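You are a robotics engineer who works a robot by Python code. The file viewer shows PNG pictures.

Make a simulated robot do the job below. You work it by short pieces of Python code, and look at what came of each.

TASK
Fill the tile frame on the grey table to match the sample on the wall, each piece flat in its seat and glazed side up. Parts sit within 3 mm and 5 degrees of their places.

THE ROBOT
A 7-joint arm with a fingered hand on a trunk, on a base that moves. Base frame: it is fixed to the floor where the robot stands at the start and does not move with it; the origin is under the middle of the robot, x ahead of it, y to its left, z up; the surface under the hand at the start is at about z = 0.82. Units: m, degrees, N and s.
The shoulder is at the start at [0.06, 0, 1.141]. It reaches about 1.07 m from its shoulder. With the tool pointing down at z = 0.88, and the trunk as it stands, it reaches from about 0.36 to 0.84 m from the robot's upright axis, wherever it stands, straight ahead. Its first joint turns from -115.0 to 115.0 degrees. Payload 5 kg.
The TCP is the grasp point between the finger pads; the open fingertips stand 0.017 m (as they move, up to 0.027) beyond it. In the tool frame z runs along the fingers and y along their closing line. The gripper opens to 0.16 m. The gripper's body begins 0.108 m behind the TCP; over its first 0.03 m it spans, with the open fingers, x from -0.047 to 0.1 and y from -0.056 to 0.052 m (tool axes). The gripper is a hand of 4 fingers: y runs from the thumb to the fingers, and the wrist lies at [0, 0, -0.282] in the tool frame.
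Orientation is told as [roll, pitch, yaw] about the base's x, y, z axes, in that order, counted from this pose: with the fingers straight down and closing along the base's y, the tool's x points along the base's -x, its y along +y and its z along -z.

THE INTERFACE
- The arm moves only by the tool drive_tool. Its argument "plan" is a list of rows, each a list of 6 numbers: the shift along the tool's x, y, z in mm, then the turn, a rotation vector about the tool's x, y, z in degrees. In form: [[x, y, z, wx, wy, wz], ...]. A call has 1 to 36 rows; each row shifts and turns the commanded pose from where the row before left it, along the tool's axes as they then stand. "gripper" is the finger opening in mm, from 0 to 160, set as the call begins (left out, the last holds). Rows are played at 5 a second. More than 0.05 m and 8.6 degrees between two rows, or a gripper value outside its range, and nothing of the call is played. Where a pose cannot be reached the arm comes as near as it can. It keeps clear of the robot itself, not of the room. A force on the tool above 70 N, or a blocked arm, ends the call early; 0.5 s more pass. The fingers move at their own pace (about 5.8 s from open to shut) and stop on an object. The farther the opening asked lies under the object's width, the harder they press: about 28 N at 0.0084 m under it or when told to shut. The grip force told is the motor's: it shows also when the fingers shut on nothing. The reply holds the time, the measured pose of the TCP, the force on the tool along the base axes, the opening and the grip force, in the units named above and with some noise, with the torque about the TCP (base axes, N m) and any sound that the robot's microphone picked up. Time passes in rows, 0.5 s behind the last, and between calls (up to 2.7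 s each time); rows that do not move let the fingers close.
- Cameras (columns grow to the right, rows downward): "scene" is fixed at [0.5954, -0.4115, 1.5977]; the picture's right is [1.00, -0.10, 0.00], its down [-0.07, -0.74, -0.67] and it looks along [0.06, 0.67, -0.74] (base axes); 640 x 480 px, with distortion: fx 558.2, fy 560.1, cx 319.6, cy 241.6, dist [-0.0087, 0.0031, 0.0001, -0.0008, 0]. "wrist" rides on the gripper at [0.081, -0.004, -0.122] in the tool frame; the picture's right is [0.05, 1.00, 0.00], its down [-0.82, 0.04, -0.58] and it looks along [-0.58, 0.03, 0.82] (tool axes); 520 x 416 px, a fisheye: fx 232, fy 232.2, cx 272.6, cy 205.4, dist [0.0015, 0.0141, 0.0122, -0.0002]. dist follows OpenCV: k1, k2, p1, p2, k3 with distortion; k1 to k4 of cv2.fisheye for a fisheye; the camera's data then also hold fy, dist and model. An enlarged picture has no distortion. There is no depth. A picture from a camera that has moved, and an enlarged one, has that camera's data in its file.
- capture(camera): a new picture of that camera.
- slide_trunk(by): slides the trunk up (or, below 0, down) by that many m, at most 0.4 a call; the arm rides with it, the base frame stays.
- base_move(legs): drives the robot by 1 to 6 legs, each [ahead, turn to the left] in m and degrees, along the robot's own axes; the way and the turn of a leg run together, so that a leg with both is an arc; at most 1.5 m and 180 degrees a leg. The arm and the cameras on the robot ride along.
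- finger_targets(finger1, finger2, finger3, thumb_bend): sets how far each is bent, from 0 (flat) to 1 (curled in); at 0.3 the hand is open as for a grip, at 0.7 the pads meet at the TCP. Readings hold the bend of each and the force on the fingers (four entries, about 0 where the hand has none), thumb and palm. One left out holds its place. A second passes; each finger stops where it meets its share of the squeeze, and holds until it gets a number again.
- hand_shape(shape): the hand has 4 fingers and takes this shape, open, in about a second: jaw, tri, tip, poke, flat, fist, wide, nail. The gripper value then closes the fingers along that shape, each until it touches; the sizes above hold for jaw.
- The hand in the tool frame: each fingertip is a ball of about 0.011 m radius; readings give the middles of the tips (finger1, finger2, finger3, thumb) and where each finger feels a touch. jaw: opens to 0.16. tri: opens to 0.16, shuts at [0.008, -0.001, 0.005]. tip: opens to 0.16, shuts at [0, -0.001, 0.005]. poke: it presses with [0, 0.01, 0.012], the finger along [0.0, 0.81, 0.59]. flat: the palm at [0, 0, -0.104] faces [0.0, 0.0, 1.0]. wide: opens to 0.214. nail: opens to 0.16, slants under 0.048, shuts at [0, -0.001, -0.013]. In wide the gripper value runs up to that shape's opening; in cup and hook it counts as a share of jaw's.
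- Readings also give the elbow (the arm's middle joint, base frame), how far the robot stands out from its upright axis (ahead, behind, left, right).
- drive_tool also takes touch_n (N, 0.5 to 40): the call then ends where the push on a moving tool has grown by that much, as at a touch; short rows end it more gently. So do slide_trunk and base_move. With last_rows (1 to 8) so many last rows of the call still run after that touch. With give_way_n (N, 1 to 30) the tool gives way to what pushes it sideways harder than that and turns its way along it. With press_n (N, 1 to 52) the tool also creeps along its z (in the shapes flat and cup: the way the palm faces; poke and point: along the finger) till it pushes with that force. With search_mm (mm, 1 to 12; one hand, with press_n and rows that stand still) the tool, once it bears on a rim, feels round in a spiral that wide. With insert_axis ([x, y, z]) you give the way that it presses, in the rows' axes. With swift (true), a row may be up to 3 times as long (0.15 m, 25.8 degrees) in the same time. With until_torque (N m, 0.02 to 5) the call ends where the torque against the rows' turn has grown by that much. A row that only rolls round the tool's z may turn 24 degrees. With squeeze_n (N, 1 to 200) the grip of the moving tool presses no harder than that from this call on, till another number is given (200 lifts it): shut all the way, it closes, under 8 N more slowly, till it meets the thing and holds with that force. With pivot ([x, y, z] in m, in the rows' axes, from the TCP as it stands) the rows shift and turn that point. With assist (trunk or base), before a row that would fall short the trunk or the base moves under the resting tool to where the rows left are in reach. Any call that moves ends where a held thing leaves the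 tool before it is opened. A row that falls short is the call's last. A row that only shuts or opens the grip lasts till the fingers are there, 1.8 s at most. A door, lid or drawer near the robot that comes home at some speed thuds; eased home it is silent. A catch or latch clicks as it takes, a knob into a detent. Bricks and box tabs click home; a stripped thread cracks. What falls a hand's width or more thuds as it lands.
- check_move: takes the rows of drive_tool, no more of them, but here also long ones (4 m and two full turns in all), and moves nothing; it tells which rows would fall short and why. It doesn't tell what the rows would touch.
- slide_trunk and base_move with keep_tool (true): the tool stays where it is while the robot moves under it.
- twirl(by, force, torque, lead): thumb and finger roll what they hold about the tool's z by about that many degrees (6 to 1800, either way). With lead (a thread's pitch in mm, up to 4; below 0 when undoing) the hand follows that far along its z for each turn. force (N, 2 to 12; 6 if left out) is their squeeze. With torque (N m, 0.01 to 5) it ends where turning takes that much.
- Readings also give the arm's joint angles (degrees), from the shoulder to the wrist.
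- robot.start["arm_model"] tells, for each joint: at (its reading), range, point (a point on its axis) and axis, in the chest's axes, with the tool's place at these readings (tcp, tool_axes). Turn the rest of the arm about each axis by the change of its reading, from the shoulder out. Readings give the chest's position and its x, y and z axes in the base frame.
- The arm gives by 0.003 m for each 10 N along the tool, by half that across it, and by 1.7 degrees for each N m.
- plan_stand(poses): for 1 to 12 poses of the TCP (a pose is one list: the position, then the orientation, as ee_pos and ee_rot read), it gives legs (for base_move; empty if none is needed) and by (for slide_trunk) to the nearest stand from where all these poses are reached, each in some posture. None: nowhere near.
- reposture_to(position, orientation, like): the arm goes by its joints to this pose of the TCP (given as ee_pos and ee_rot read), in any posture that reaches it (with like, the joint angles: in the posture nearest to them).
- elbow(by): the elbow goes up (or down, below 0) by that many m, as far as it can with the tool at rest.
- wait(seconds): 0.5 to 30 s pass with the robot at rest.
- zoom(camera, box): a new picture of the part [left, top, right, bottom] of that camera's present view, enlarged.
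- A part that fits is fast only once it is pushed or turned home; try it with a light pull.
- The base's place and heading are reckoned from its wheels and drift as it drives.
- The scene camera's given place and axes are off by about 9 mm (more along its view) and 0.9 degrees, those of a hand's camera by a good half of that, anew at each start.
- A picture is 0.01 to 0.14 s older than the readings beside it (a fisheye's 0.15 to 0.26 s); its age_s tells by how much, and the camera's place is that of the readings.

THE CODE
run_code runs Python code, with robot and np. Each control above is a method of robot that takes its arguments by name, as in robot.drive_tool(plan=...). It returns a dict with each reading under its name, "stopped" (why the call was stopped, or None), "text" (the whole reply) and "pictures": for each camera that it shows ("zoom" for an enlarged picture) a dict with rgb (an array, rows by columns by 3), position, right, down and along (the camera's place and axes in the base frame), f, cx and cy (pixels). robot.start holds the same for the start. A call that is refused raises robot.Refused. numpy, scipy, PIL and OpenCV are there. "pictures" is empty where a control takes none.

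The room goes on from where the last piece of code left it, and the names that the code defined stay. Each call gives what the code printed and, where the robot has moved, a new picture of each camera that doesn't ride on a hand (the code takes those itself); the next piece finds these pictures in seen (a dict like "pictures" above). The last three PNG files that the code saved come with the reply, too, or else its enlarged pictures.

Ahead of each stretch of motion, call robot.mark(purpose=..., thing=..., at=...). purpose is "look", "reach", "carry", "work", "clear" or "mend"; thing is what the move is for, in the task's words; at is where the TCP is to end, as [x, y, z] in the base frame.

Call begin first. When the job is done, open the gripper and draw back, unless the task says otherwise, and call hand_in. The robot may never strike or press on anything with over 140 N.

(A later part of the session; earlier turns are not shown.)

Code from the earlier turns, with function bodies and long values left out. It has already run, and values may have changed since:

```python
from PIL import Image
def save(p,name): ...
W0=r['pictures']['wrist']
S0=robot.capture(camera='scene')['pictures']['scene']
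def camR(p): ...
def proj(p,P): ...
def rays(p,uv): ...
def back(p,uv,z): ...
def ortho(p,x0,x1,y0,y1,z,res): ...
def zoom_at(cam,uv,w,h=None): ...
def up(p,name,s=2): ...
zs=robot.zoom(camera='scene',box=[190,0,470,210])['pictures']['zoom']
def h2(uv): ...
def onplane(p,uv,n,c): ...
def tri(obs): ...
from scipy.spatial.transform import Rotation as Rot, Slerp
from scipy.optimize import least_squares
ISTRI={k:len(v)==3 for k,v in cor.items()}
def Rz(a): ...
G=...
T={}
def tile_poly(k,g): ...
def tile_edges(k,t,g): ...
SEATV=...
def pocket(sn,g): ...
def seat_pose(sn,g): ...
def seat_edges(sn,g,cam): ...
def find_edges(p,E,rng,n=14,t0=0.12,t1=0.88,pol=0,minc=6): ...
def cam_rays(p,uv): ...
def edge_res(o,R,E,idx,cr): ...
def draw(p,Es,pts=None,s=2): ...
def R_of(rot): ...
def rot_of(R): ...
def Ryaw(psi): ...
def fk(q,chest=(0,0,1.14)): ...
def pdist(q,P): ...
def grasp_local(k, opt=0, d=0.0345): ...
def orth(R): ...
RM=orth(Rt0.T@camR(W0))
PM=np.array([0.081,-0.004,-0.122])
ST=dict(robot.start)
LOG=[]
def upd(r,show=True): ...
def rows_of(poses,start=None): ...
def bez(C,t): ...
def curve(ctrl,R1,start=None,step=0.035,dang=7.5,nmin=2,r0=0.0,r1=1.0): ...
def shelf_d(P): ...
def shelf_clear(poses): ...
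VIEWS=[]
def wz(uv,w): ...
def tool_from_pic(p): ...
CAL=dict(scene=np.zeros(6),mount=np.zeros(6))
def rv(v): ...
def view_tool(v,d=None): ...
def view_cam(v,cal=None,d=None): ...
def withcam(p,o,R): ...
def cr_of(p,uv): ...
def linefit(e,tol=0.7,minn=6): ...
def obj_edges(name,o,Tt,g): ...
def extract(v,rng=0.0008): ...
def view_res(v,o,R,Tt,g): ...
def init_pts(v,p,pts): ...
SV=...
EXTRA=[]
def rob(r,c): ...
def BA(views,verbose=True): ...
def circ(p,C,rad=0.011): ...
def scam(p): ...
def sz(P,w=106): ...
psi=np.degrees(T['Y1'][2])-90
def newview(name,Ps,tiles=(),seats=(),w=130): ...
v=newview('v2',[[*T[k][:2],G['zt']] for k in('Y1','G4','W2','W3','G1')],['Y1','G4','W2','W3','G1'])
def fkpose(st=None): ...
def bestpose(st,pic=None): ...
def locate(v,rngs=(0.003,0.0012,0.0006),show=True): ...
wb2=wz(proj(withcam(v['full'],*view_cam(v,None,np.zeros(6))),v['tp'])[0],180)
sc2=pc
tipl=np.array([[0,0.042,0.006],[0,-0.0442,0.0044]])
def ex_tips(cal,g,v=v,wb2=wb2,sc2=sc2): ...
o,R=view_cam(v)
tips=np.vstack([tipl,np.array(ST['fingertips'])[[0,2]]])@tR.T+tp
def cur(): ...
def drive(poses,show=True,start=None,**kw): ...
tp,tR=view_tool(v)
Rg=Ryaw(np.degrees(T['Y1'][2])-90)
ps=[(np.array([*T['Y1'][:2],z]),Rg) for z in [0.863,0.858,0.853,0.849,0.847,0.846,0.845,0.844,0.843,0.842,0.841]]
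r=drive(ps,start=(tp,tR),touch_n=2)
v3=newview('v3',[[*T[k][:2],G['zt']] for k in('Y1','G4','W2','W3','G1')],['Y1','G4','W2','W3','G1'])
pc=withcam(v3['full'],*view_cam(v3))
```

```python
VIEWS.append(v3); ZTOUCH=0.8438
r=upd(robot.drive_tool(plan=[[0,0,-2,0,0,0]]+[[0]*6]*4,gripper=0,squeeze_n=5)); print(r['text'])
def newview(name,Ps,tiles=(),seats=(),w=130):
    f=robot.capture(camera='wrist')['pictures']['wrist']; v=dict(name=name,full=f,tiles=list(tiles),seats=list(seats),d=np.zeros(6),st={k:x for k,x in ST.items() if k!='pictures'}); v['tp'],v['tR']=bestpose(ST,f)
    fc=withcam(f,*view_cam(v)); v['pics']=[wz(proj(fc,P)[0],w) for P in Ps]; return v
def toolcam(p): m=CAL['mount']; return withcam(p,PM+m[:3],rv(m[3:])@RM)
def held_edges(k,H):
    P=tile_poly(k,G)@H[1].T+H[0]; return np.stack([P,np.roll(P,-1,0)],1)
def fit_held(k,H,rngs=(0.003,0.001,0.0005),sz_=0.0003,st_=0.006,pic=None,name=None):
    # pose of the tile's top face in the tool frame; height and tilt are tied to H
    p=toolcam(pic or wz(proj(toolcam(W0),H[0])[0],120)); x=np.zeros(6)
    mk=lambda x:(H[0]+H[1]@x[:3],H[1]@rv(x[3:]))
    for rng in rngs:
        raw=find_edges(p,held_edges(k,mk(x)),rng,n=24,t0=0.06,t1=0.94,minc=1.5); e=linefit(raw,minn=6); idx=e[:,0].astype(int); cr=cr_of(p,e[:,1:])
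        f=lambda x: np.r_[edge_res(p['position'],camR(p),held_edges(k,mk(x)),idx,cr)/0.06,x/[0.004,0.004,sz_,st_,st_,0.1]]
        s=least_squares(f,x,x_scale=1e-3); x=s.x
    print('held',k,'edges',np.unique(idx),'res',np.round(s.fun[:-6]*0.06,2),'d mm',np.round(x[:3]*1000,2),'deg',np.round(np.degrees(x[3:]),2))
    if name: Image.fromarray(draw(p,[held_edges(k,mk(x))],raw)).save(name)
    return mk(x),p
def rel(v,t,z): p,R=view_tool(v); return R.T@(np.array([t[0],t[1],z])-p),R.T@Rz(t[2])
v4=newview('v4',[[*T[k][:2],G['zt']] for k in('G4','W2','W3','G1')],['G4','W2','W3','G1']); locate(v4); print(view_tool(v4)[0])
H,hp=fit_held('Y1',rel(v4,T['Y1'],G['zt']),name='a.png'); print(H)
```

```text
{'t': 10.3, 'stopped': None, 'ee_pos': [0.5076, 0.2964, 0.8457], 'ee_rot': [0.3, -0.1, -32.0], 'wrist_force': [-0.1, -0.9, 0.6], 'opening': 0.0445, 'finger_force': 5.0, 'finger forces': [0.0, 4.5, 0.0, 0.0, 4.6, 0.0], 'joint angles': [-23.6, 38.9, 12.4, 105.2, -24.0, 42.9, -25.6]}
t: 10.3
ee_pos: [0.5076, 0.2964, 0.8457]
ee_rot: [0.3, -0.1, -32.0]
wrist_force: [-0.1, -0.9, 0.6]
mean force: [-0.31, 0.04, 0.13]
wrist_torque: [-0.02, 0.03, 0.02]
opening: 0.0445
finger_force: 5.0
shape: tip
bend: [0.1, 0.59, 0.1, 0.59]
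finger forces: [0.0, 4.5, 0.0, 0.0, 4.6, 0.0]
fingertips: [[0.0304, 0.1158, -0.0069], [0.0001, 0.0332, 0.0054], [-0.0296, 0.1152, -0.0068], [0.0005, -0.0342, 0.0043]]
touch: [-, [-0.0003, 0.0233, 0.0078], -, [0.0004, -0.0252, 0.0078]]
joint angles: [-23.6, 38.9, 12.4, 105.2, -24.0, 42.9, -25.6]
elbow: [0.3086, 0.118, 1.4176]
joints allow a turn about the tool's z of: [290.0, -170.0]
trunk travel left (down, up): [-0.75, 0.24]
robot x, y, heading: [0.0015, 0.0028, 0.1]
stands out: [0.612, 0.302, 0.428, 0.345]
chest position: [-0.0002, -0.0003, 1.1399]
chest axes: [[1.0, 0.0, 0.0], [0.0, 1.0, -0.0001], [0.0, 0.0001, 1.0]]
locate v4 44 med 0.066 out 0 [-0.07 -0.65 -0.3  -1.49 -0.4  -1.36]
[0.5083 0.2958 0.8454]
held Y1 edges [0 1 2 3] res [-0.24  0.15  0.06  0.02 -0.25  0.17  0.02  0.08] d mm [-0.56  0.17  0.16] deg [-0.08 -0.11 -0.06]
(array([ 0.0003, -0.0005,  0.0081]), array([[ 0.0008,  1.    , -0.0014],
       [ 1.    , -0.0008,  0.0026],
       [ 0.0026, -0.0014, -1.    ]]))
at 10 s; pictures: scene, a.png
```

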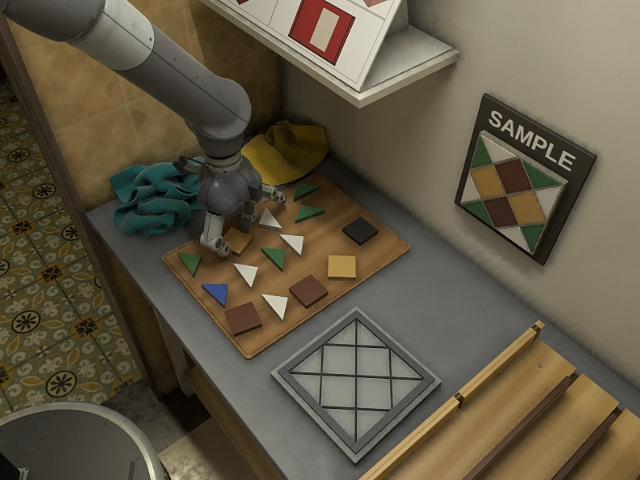

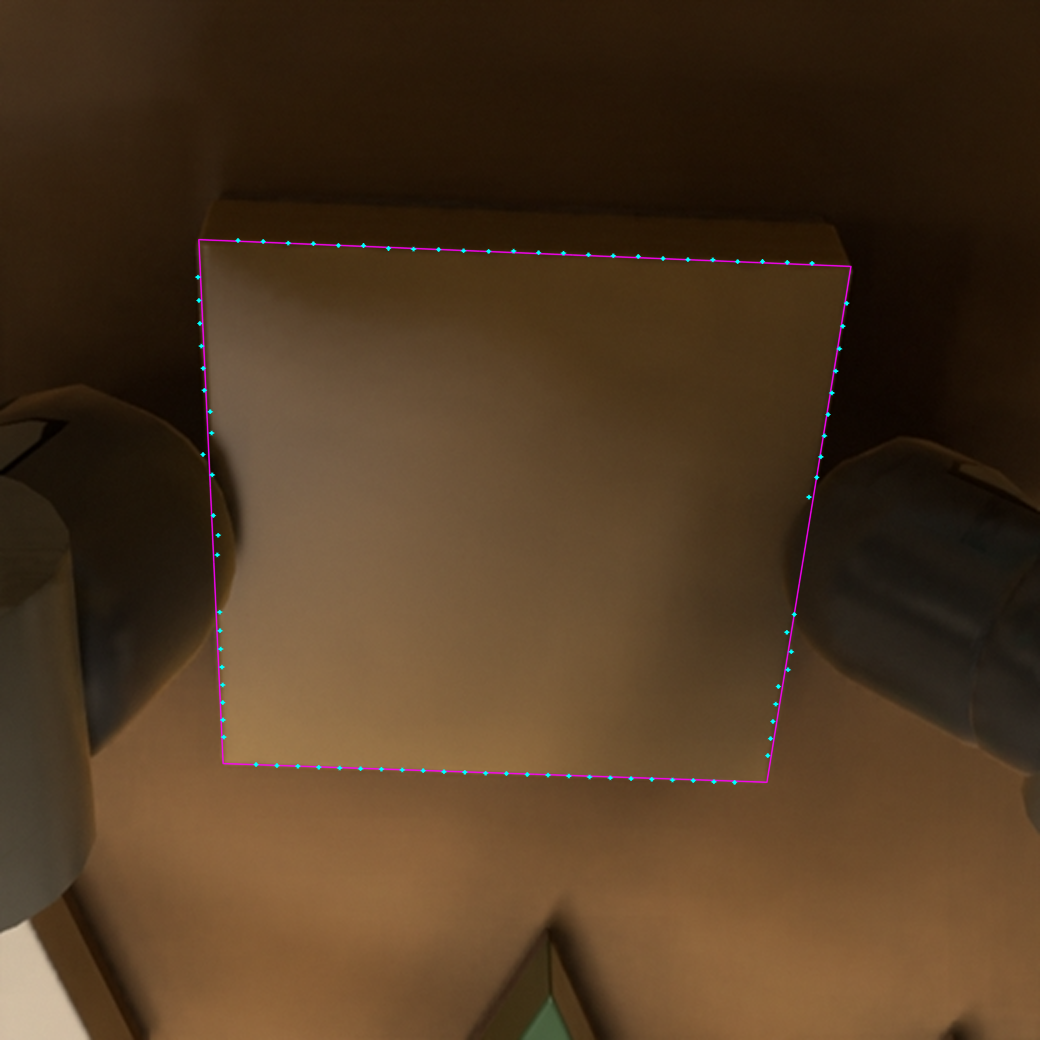

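```python
TH=0.0105
def tool_for(H,sn,k,dz,psi_hint):
    sp,_=seat_pose(sn,G); best=None
    for j in range(1 if ISTRI[k] else 4):
        R=Rz(sp[2]+j*np.pi/2)@H[1].T; e=Rot.from_matrix(R.T@Ryaw(psi_hint)).magnitude()
        if best is None or e<best[0]: best=(e,np.array([sp[0],sp[1],G['fz']+TH+dz])-R@H[0],R)
    return best[1],best[2]
def arc(p1,R1,start=None,h0=0.07,h1=0.06,**kw):
    p0,_=start or cur(); return curve([p0+[0,0,h0],p0+[0,0,h0],p1+[0,0,h1],p1+[0,0,h1],p1],R1,start,r0=0.06,r1=0.94,**kw)
p1,R1=tool_for(H,'E','Y1',0.010,-8); st=view_tool(v4); ps=arc(p1,R1,st,h0=0.06,h1=0.045); print(len(ps),p1,rot_of(R1),shelf_clear(ps)); print(np.array([p for p,_ in ps]))
robot.mark(purpose='carry',thing='yellow square tile',at=(p1-[0,0,0.01]).tolist())
r=drive(ps,start=st); print(r['bend'],r['fingertips'],r.get('touch'))
def seatc(s): return [*seat_pose(s,G)[0][:2],G['fz']]
v5=newview('v5',[seatc(s) for s in('S','Se','En','W','Ne')],[],['S','Se','Sw','En','W','Ws','Ne'],w=110); locate(v5); print(view_tool(v5)[0],rot_of(view_tool(v5)[1]))
H2,hp2=fit_held('Y1',H,name='b.png')
o,R=view_cam(v5); pc=withcam(v5['full'],o,R); Image.fromarray(draw(pc,[seat_edges(s,G,o) for s in SEATV])).save('a.png')
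```

```text
17 [ 0.7238 -0.0296  0.864 ] [ 0.1518 -0.0787 -7.2509] 0.11843030869572092
[[ 0.5085  0.2955  0.8579]
 [ 0.5115  0.291   0.8739]
 [ 0.5209  0.2768  0.886 ]
 [ 0.5342  0.2567  0.8929]
 [ 0.5496  0.2334  0.8972]
 [ 0.5667  0.2076  0.9002]
 [ 0.5849  0.1801  0.9022]
 [ 0.6038  0.1515  0.9034]
 [ 0.623   0.1226  0.9041]
 [ 0.6419  0.094   0.9041]
 [ 0.6602  0.0665  0.9035]
 [ 0.6773  0.0406  0.9022]
 [ 0.6929  0.017   0.8999]
 [ 0.7066 -0.0036  0.8962]
 [ 0.7176 -0.0203  0.8894]
 [ 0.7233 -0.0289  0.8765]
 [ 0.7238 -0.0296  0.864 ]]
{'t': 14.1, 'stopped': None, 'ee_pos': [0.7237, -0.0291, 0.8647], 'ee_rot': [-0.1, 0.1, -7.0], 'wrist_force': [0.0, -0.4, -0.3], 'opening': 0.0444, 'finger_force': 5.2, 'finger forces': [0.0, 4.4, 0.0, 0.0, 4.2, 0.0], 'joint angles': [11.6, 52.4, 15.0, 75.5, -32.0, 63.4, -93.6]}
[0.23, 0.59, 0.23, 0.59] [[0.0302, 0.1003, 0.0019], [0.0001, 0.0332, 0.0054], [-0.0298, 0.0983, 0.003], [0.0005, -0.0342, 0.0043]] [None, [0.0005, 0.0242, 0.0079], None, [-0.0005, -0.0245, 0.0087]]
locate v5 54 med 0.013 out 0 [ 0.15  0.31  0.41 -0.05  2.43  0.25]
[ 0.7239 -0.0289  0.8646] [-0.1686  0.2738 -7.006 ]
held Y1 edges [0 1 2 3] res [ 0.12 -0.01 -0.02 -0.05  0.13 -0.02 -0.05 -0.03] d mm [ 0.02 -0.11  0.34] deg [ 0.81 -0.09  0.01]
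at 14 s; pictures: scene, b.png, a.png
```

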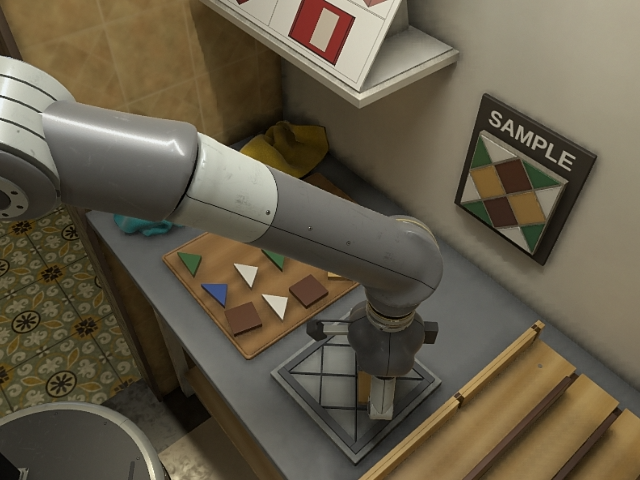

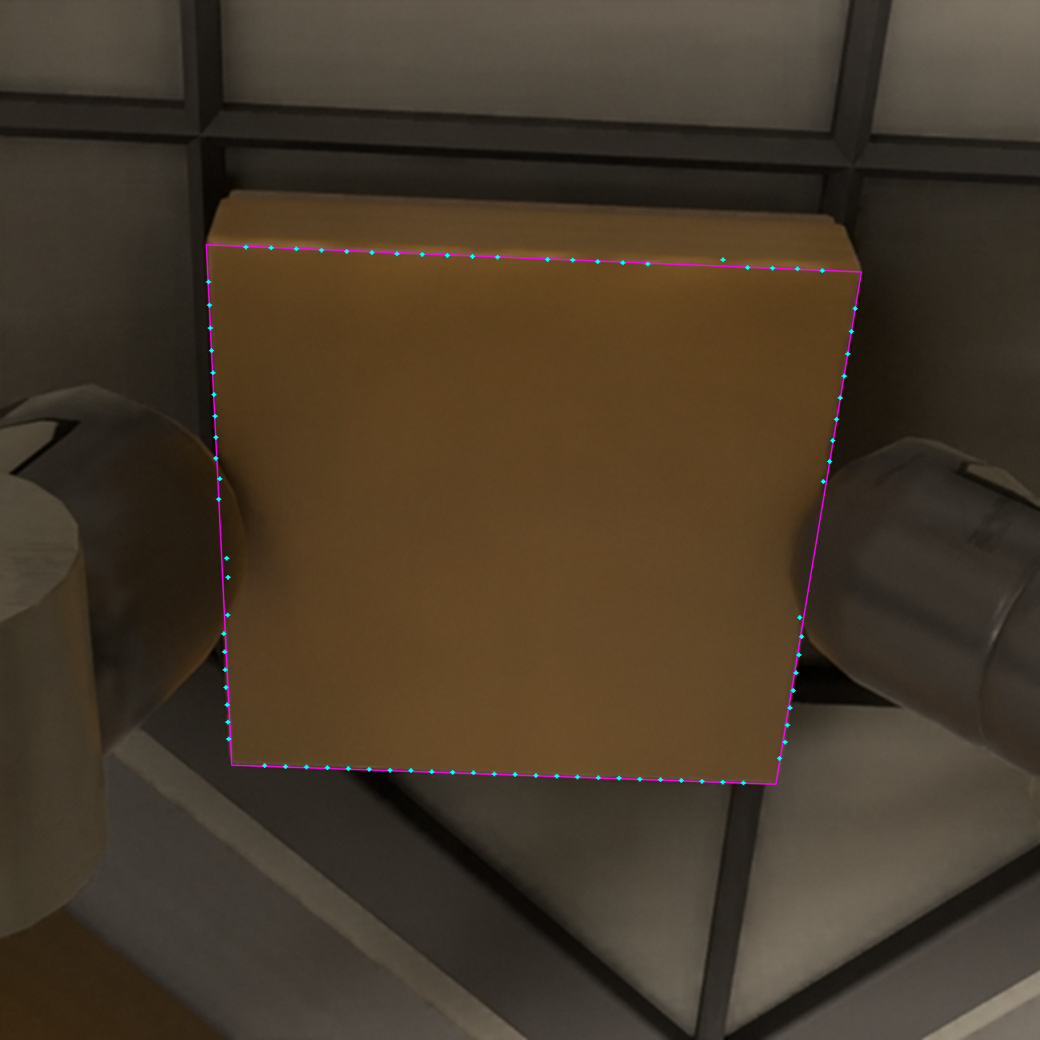

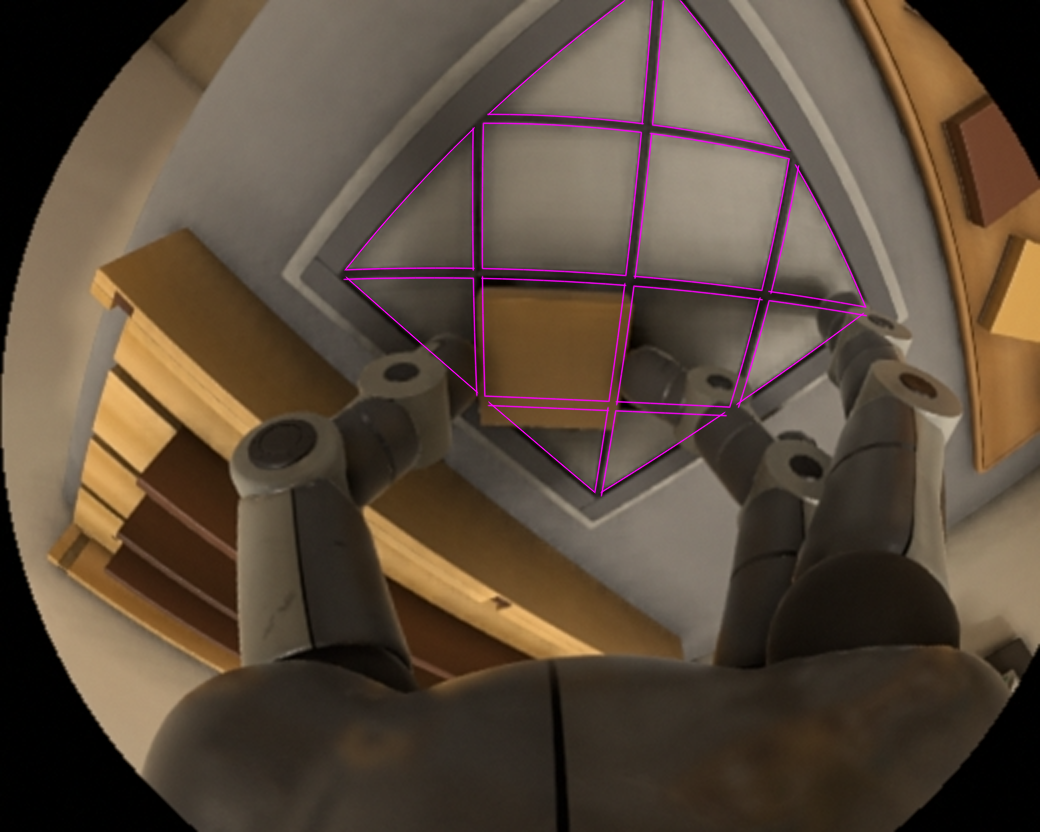

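```python
VIEWS+= [v4,v5]
def ex_touch(cal,g): return [(g['zt']-0.8371)/0.001]
EXTRA[:]=[ex_tips]
BA([SV]+VIEWS)
H,_=fit_held('Y1',rel(v4,T['Y1'],G['zt']),pic=hp); H2,_=fit_held('Y1',H,pic=hp2,st_=0.015)
def err(v,H,sn,k):
    p,R=view_tool(v); c=p+R@H[0]; Rt=R@H[1]; sp,rr=seat_pose(sn,G); b=c-Rt[:,2]*TH
    a=np.degrees(np.arctan2(Rt[1,0],Rt[0,0])-sp[2]); a=(a+180)%360-180 if ISTRI[k] else (a+45)%90-45
    print('tile vs seat: xy mm',np.round((b[:2]-sp[:2])*1000,2),'height',round((b[2]-G['fz'])*1000,2),'yaw',round(a,2),'tilt',np.round(np.degrees(Rt[:2,2]),2),'clear',round((rr-G['r' if ISTRI[k] else 's'])*1000,2))
err(v5,H,'E','Y1'); err(v5,H2,'E','Y1')
p,R=view_tool(v5); Hw=(p+R@H2[0],R@H2[1]); pc=scam(sz(Hw[0],80))
Image.fromarray(draw(pc,[held_edges('Y1',Hw)])).save('a.png')
pc=toolcam(hp2); Image.fromarray(draw(pc,[held_edges('Y1',(H2[0]-H2[1][:,2]*t,H2[1])) for t in(0,0.0085)])).save('b.png')
```

```text
scene [  4.1907  -7.7544  15.3068  -1.5614 -14.6427  17.7576] mount [-2.5867 -1.539  -5.9714  1.5091  3.5617  9.3614] sd [0.6084 0.6134 0.9904 0.8767 0.8242 1.5425]
{'r': (13.58, 0.02), 's': (24.66, 0.03), 'zt': (836.99, 0.98), 'fx': (700.23, 0.72), 'fy': (-0.18, 0.72), 'fz': (835.15, 1.09), 'fa': (659.07, 1.47), 'L': (75.85, 0.12), 'Lr': (74.74, 0.12), 'w': (2.92, 0.03), 'h': (2.39, 0.08), 'hr': (5.1, 0.19)}
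scene 298 0.023 [0. 0. 0. 0. 0. 0.]
start 110 0.087 [ 0.17 -0.05 -0.38 -0.12 -0.08 -0.28]
v1 138 0.047 [ 0.02 -0.07  0.04  0.25  0.6  -1.02]
v2 60 0.051 [-0.03  0.54  0.38  0.29 -0.28  1.33]
v3 62 0.058 [ 0.03  0.1  -0.02 -0.15 -1.42 -0.02]
v4 44 0.067 [-0.09 -0.58 -0.31 -0.84 -0.26 -0.94]
v5 54 0.017 [-0.01  0.18  0.22 -0.03  1.85  0.35]
held Y1 edges [0 1 2 3] res [-0.24  0.16  0.06  0.02 -0.25  0.17  0.02  0.08] d mm [-0.63  0.16  0.2 ] deg [-0.05 -0.12 -0.02]
held Y1 edges [0 1 2 3] res [ 0.12 -0.03 -0.   -0.04  0.13 -0.04 -0.03 -0.02] d mm [ 0.01 -0.08  0.41] deg [ 0.96 -0.15  0.02]
tile vs seat: xy mm [0.02 0.62] height 10.56 yaw 0.24 tilt [0.36 0.29] clear 0.69
tile vs seat: xy mm [-0.07  0.67] height 10.98 yaw 0.26 tilt [1.3  0.02] clear 0.69
at 14 s; pictures: a.png, b.png
```

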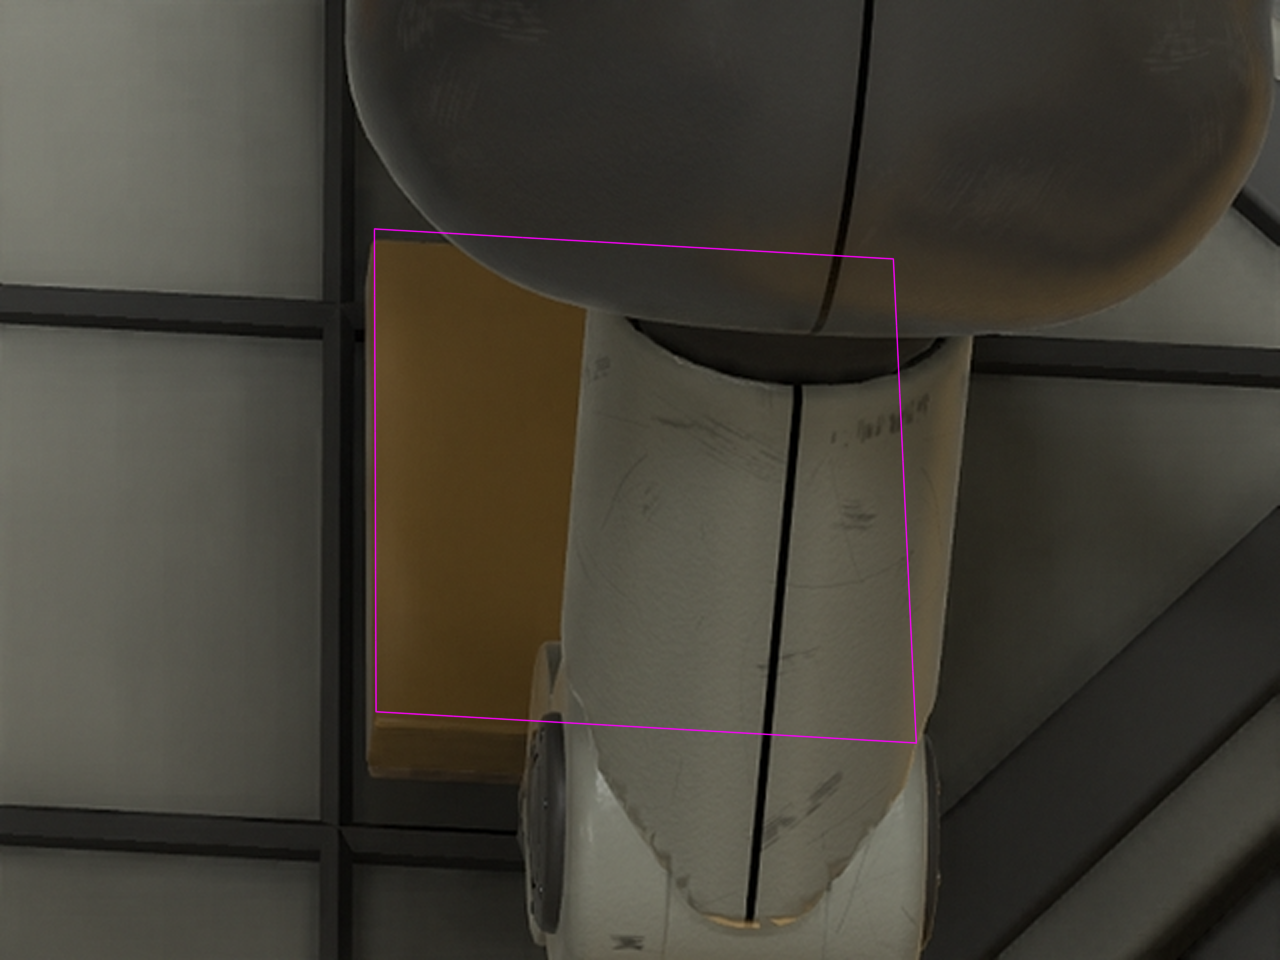

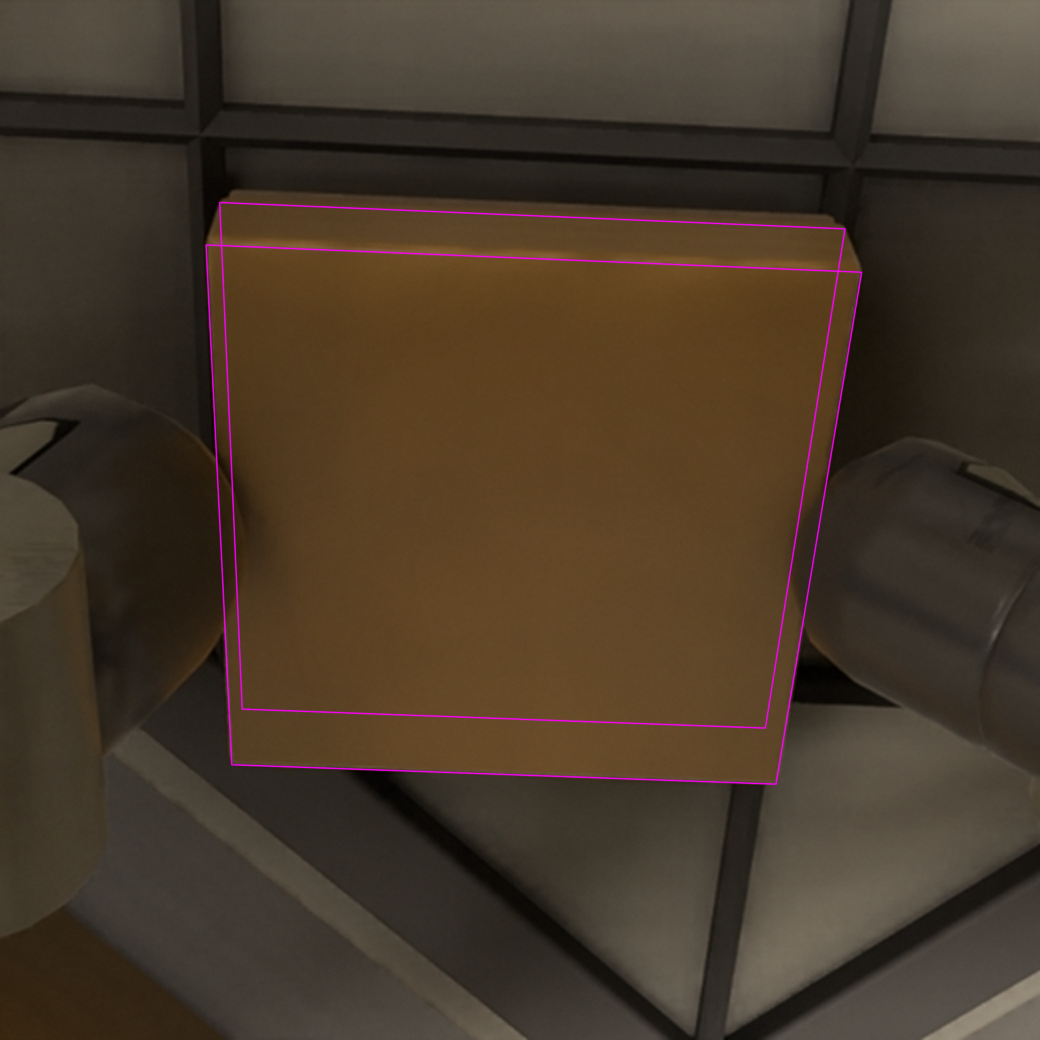

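```python
r=upd(robot.finger_targets(finger1=0,finger3=0)); print(r['text'])
v6=newview('v6',[seatc(s) for s in('S','Se','En','W','Ne')],[],['S','Se','Sw','En','W','Ws','Ne'],w=110); locate(v6); print(view_tool(v6)[0],rot_of(view_tool(v6)[1]))
H3,hp3=fit_held('Y1',H,name='b.png',sz_=0.0001,st_=0.003); err(v6,H3,'E','Y1')
```

```text
{'t': 15.1, 'stopped': None, 'ee_pos': [0.7237, -0.0289, 0.8646], 'ee_rot': [-0.1, 0.0, -6.9], 'wrist_force': [-0.2, -0.4, -0.1], 'opening': 0.1326, 'finger_force': 4.5, 'finger forces': [0.0, 4.5, 0.0, 0.1, 4.2, 0.0], 'joint angles': [11.6, 52.4, 15.0, 75.6, -32.0, 63.2, -93.5]}
t: 15.1
ee_pos: [0.7237, -0.0289, 0.8646]
ee_rot: [-0.1, 0.0, -6.9]
wrist_force: [-0.2, -0.4, -0.1]
mean force: [-0.06, 0.01, -0.8]
wrist_torque: [0.0, -0.01, -0.02]
opening: 0.1326
finger_force: 4.5
shape: fingers
bend: [0.15, 0.59, 0.15, 0.59]
finger forces: [0.0, 4.5, 0.0, 0.1, 4.2, 0.0]
fingertips: [[0.03, 0.109, -0.0031], [0.0001, 0.0332, 0.0054], [-0.0293, 0.109, -0.0029], [0.0005, -0.0342, 0.0043]]
touch: [-, [-0.0005, 0.024, 0.008], -, [-0.0001, -0.0247, 0.0083]]
joint angles: [11.6, 52.4, 15.0, 75.6, -32.0, 63.2, -93.5]
elbow: [0.3871, -0.0559, 1.3479]
trunk travel left (down, up): [-0.75, 0.24]
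robot x, y, heading: [0.0015, 0.0028, 0.1]
stands out: [0.78, 0.302, 0.345, 0.345]
chest position: [-0.0001, -0.0004, 1.1399]
chest axes: [[1.0, 0.0, -0.0001], [0.0, 1.0, 0.0], [0.0001, 0.0, 1.0]]
locate v6 54 med 0.031 out 0 [ 0.03  0.23 -0.1   0.62  0.14 -0.55]
[ 0.7238 -0.0289  0.8636] [-0.1329  0.0728 -7.0309]
held Y1 edges [0 1 2 3] res [ 0.16  0.09 -0.07 -0.08  0.08  0.17 -0.1  -0.07] d mm [ 0.01 -0.23  0.1 ] deg [ 0.52 -0.08  0.04]
tile vs seat: xy mm [0.27 0.76] height 9.93 yaw 0.25 tilt [0.69 0.14] clear 0.69
at 15 s; pictures: scene, b.png
```

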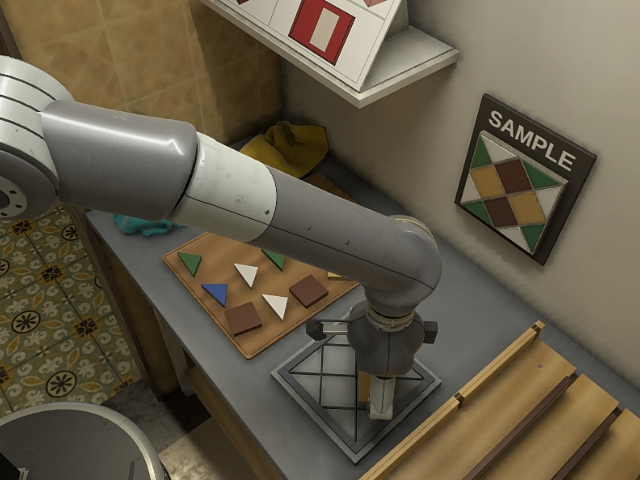

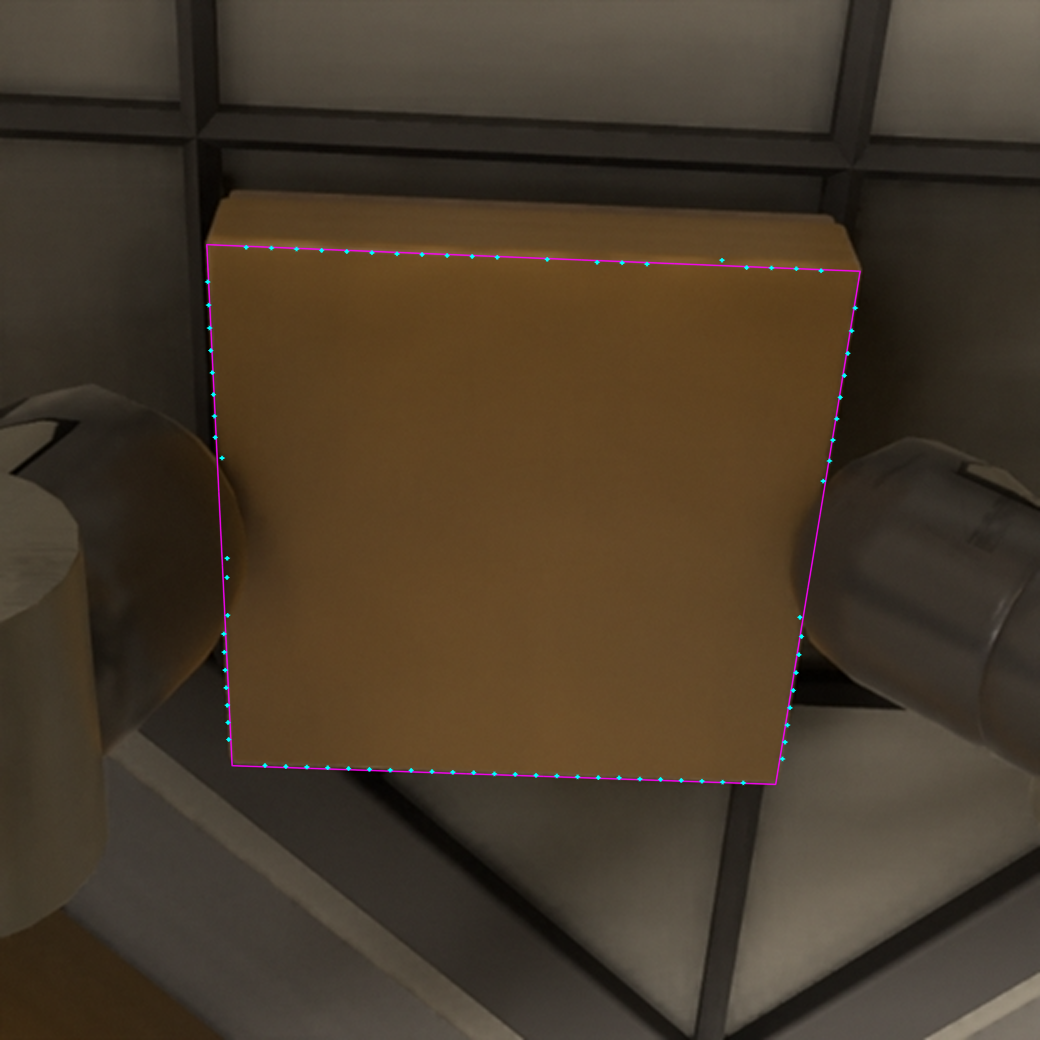

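```python
def level(H,v):
    p,R=view_tool(v); Rt=R@H[1]; return H
Hu=(H3[0],H[1]); st=view_tool(v6)
ps=[tool_for(Hu,'E','Y1',dz,-8) for dz in(0.0075,0.005,0.0035,0.0022,0.001,0.0,-0.0007,-0.0014)]
r=drive(ps,start=st,touch_n=2.5); print(r['bend'],r.get('touch'))
v7=newview('v7',[seatc(s) for s in('S','Se','En','W','Ne')],[],['S','Se','Sw','W','Ws','Ne'],w=110); locate(v7); print(view_tool(v7)[0],rot_of(view_tool(v7)[1]))
H4,hp4=fit_held('Y1',H,name='b.png',sz_=0.0001,st_=0.003); err(v7,H4,'E','Y1')
p,R=view_tool(v7); Hw=(p+R@H4[0],R@H4[1]); pc=scam(sz(Hw[0],80)); Image.fromarray(draw(pc,[held_edges('Y1',Hw)])).save('a.png')
```

```text
{'t': 17.2, 'stopped': "stopped in row 8: the force on the tool changed by as much as was asked; the commanded pose now lies on the row's line, as far along as the tool got", 'ee_pos': [0.7239, -0.0287, 0.8566], 'ee_rot': [0.2, 0.2, -7.4], 'wrist_force': [0.5, 0.9, 0.5], 'opening': 0.1345, 'finger_force': 4.3, 'finger forces': [0.0, 4.8, 0.0, 0.1, 4.7, 0.0], 'joint angles': [11.9, 53.2, 15.0, 75.5, -31.6, 62.4, -93.2]}
[0.14, 0.59, 0.14, 0.59] [None, [0.0007, 0.0248, 0.0078], None, [-0.0003, -0.0247, 0.0075]]
locate v7 42 med 0.02 out 0 [ 0.25  0.41 -0.27 -0.64 -0.77  1.37]
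[ 0.7242 -0.0301  0.8549] [ 0.1457  0.0908 -7.3786]
held Y1 edges [0 1 2 3] res [0.11 0.15 0.05 0.04 0.12 0.13 0.07 0.04] d mm [0.11 0.22 0.34] deg [-0.32 -0.02  0.11]
tile vs seat: xy mm [ 0.38 -0.19] height 1.47 yaw -0.03 tilt [-0.15  0.02] clear 0.69
at 17 s; pictures: scene, b.png, a.png
```

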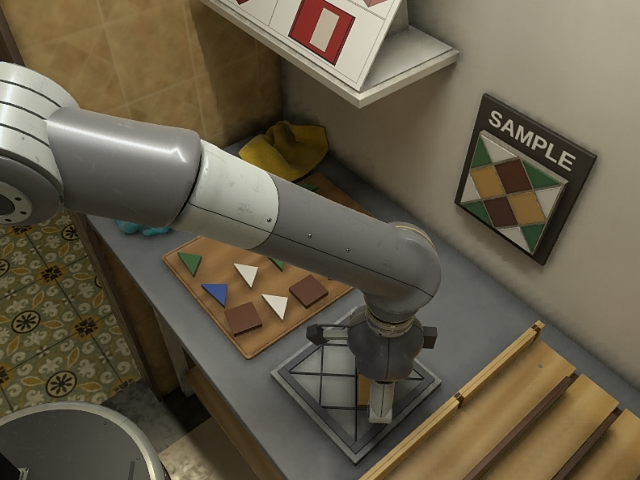

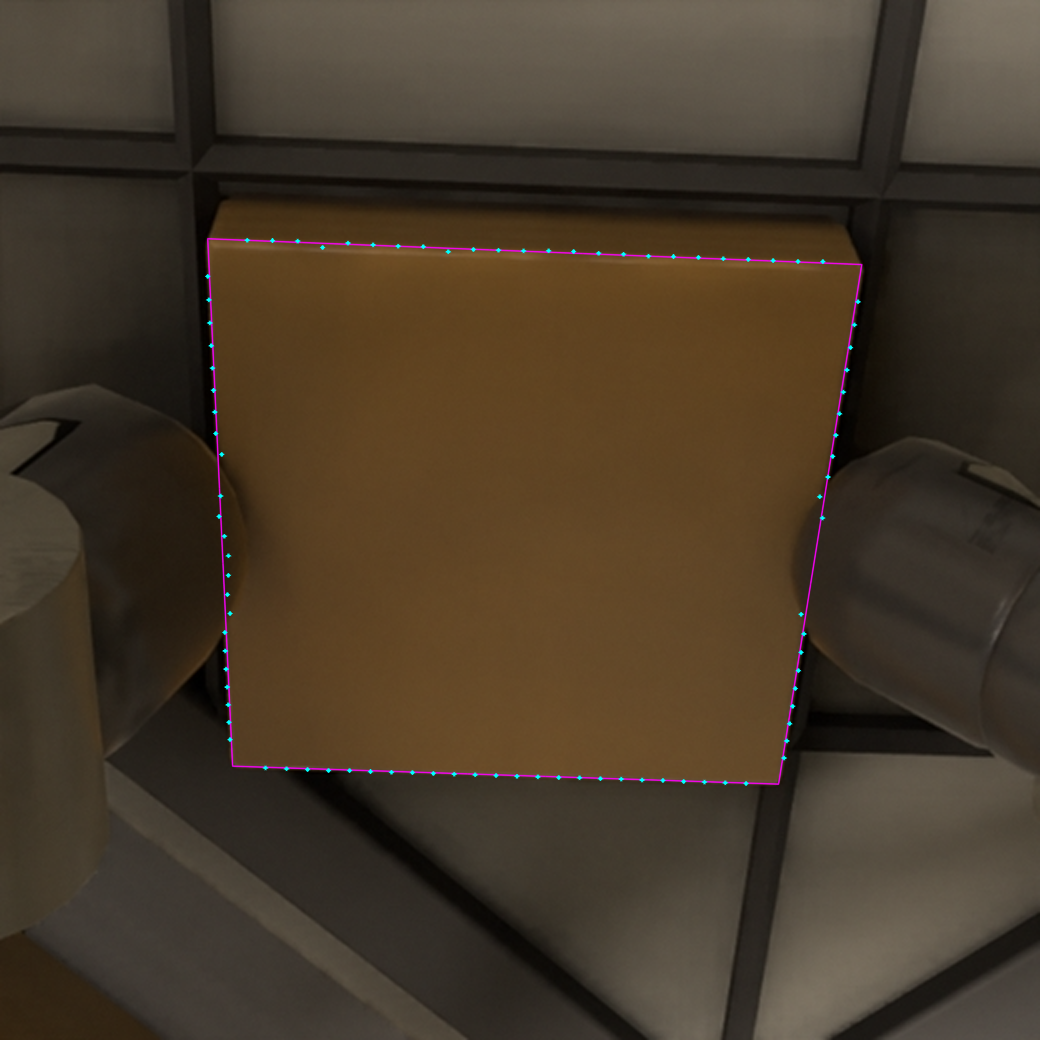

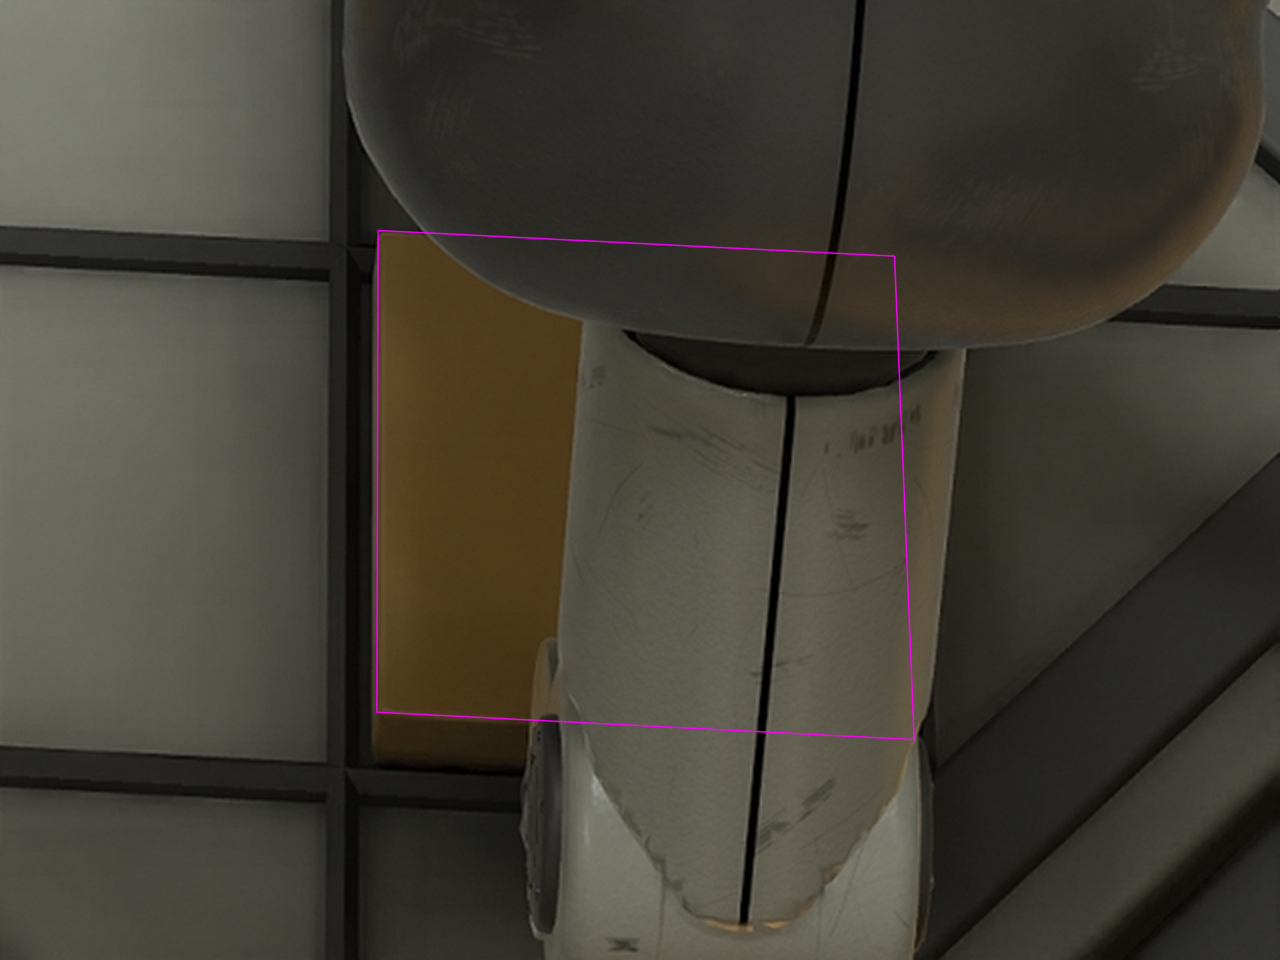

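```python
robot.mark(purpose='clear',thing='yellow square tile',at=[0.724,-0.03,0.9])
r=upd(robot.finger_targets(finger2=0.563,thumb_bend=0.563)); print(r['bend'],r['fingertips'],r.get('touch'))
v8=newview('v8',[seatc(s) for s in('S','Se','En','W','Ne')],[],['S','Se','Sw','W','Ws','Ne'],w=110); locate(v8)
H5,hp5=fit_held('Y1',H4,name='b.png',sz_=0.0005,st_=0.01); err(v8,H5,'E','Y1')
# shelf and wrist size with the calibrated camera
zsc=scam(zs); S0c=scam(S0); ZTAB=0.8215
fe=back(S0c,[[86,213],[285,478]],ZTAB); d=fe[0]-fe[1]; a=np.arctan2(d[1],d[0])-np.pi/2; U=np.array([np.cos(a),np.sin(a),0]); V=np.array([-np.sin(a),np.cos(a),0]); print(np.degrees(a))
wl=back(zsc,h2([[640,695],[970,955]]),ZTAB); uw=np.mean(wl@U); print(wl@U,back(S0c,[[420,222],[530,308],[635,392]],ZTAB)@U)
sh=onplane(zsc,h2([[1228,238],[1222,280]]),U,uw); sf=back(zsc,h2([[772,497],[45,5]]),sh[1,2]); print(sh,sf@U,sf@V)
p,R=cur(); Wc=p+R@[0,0,-0.282]; pc=scam(sz(Wc,260)); el=np.array(ST['elbow'])
Image.fromarray(draw(pc,[circ(pc,Wc,0.05),circ(pc,Wc+(el-Wc)*0.4,0.045)])).save('a.png')
```

```text
{'t': 18.4, 'stopped': None, 'ee_pos': [0.7238, -0.0271, 0.857], 'ee_rot': [0.3, 0.2, -7.4], 'wrist_force': [-1.7, 4.2, 1.7], 'opening': 0.1463, 'finger_force': 2.3, 'finger forces': [0.0, 0.0, 0.0, 0.0, 4.0, 0.0], 'joint angles': [11.8, 53.2, 15.1, 75.5, -31.6, 62.4, -93.1]}
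[0.08, 0.56, 0.03, 0.57] [[0.0301, 0.1176, -0.0102], [0.0004, 0.0381, 0.0066], [-0.0303, 0.1214, -0.0126], [0.0002, -0.0402, 0.0043]] [None, None, None, [-0.009, -0.0461, 0.0144]]
locate v8 46 med 0.024 out 0 [ 0.07  0.2  -0.19 -0.23  0.66 -1.07]
held Y1 edges [0 1 2 3] res [ 0.02 -0.    0.   -0.01 -0.01  0.02  0.   -0.01] d mm [-1.81 -0.2   0.16] deg [ 0.17  0.2  -0.04]
tile vs seat: xy mm [-0.03  0.11] height 2.14 yaw -0.14 tilt [0.11 0.11] clear 0.69
34.73674466612029
[0.9058 0.904 ] [0.9057 0.9054 0.9024]
[[0.8729 0.3292 1.1897]
 [0.8736 0.3282 1.1752]] [0.7047 0.702 ] [-0.2283  0.18  ]
at 18 s; pictures: scene, b.png, a.png
```

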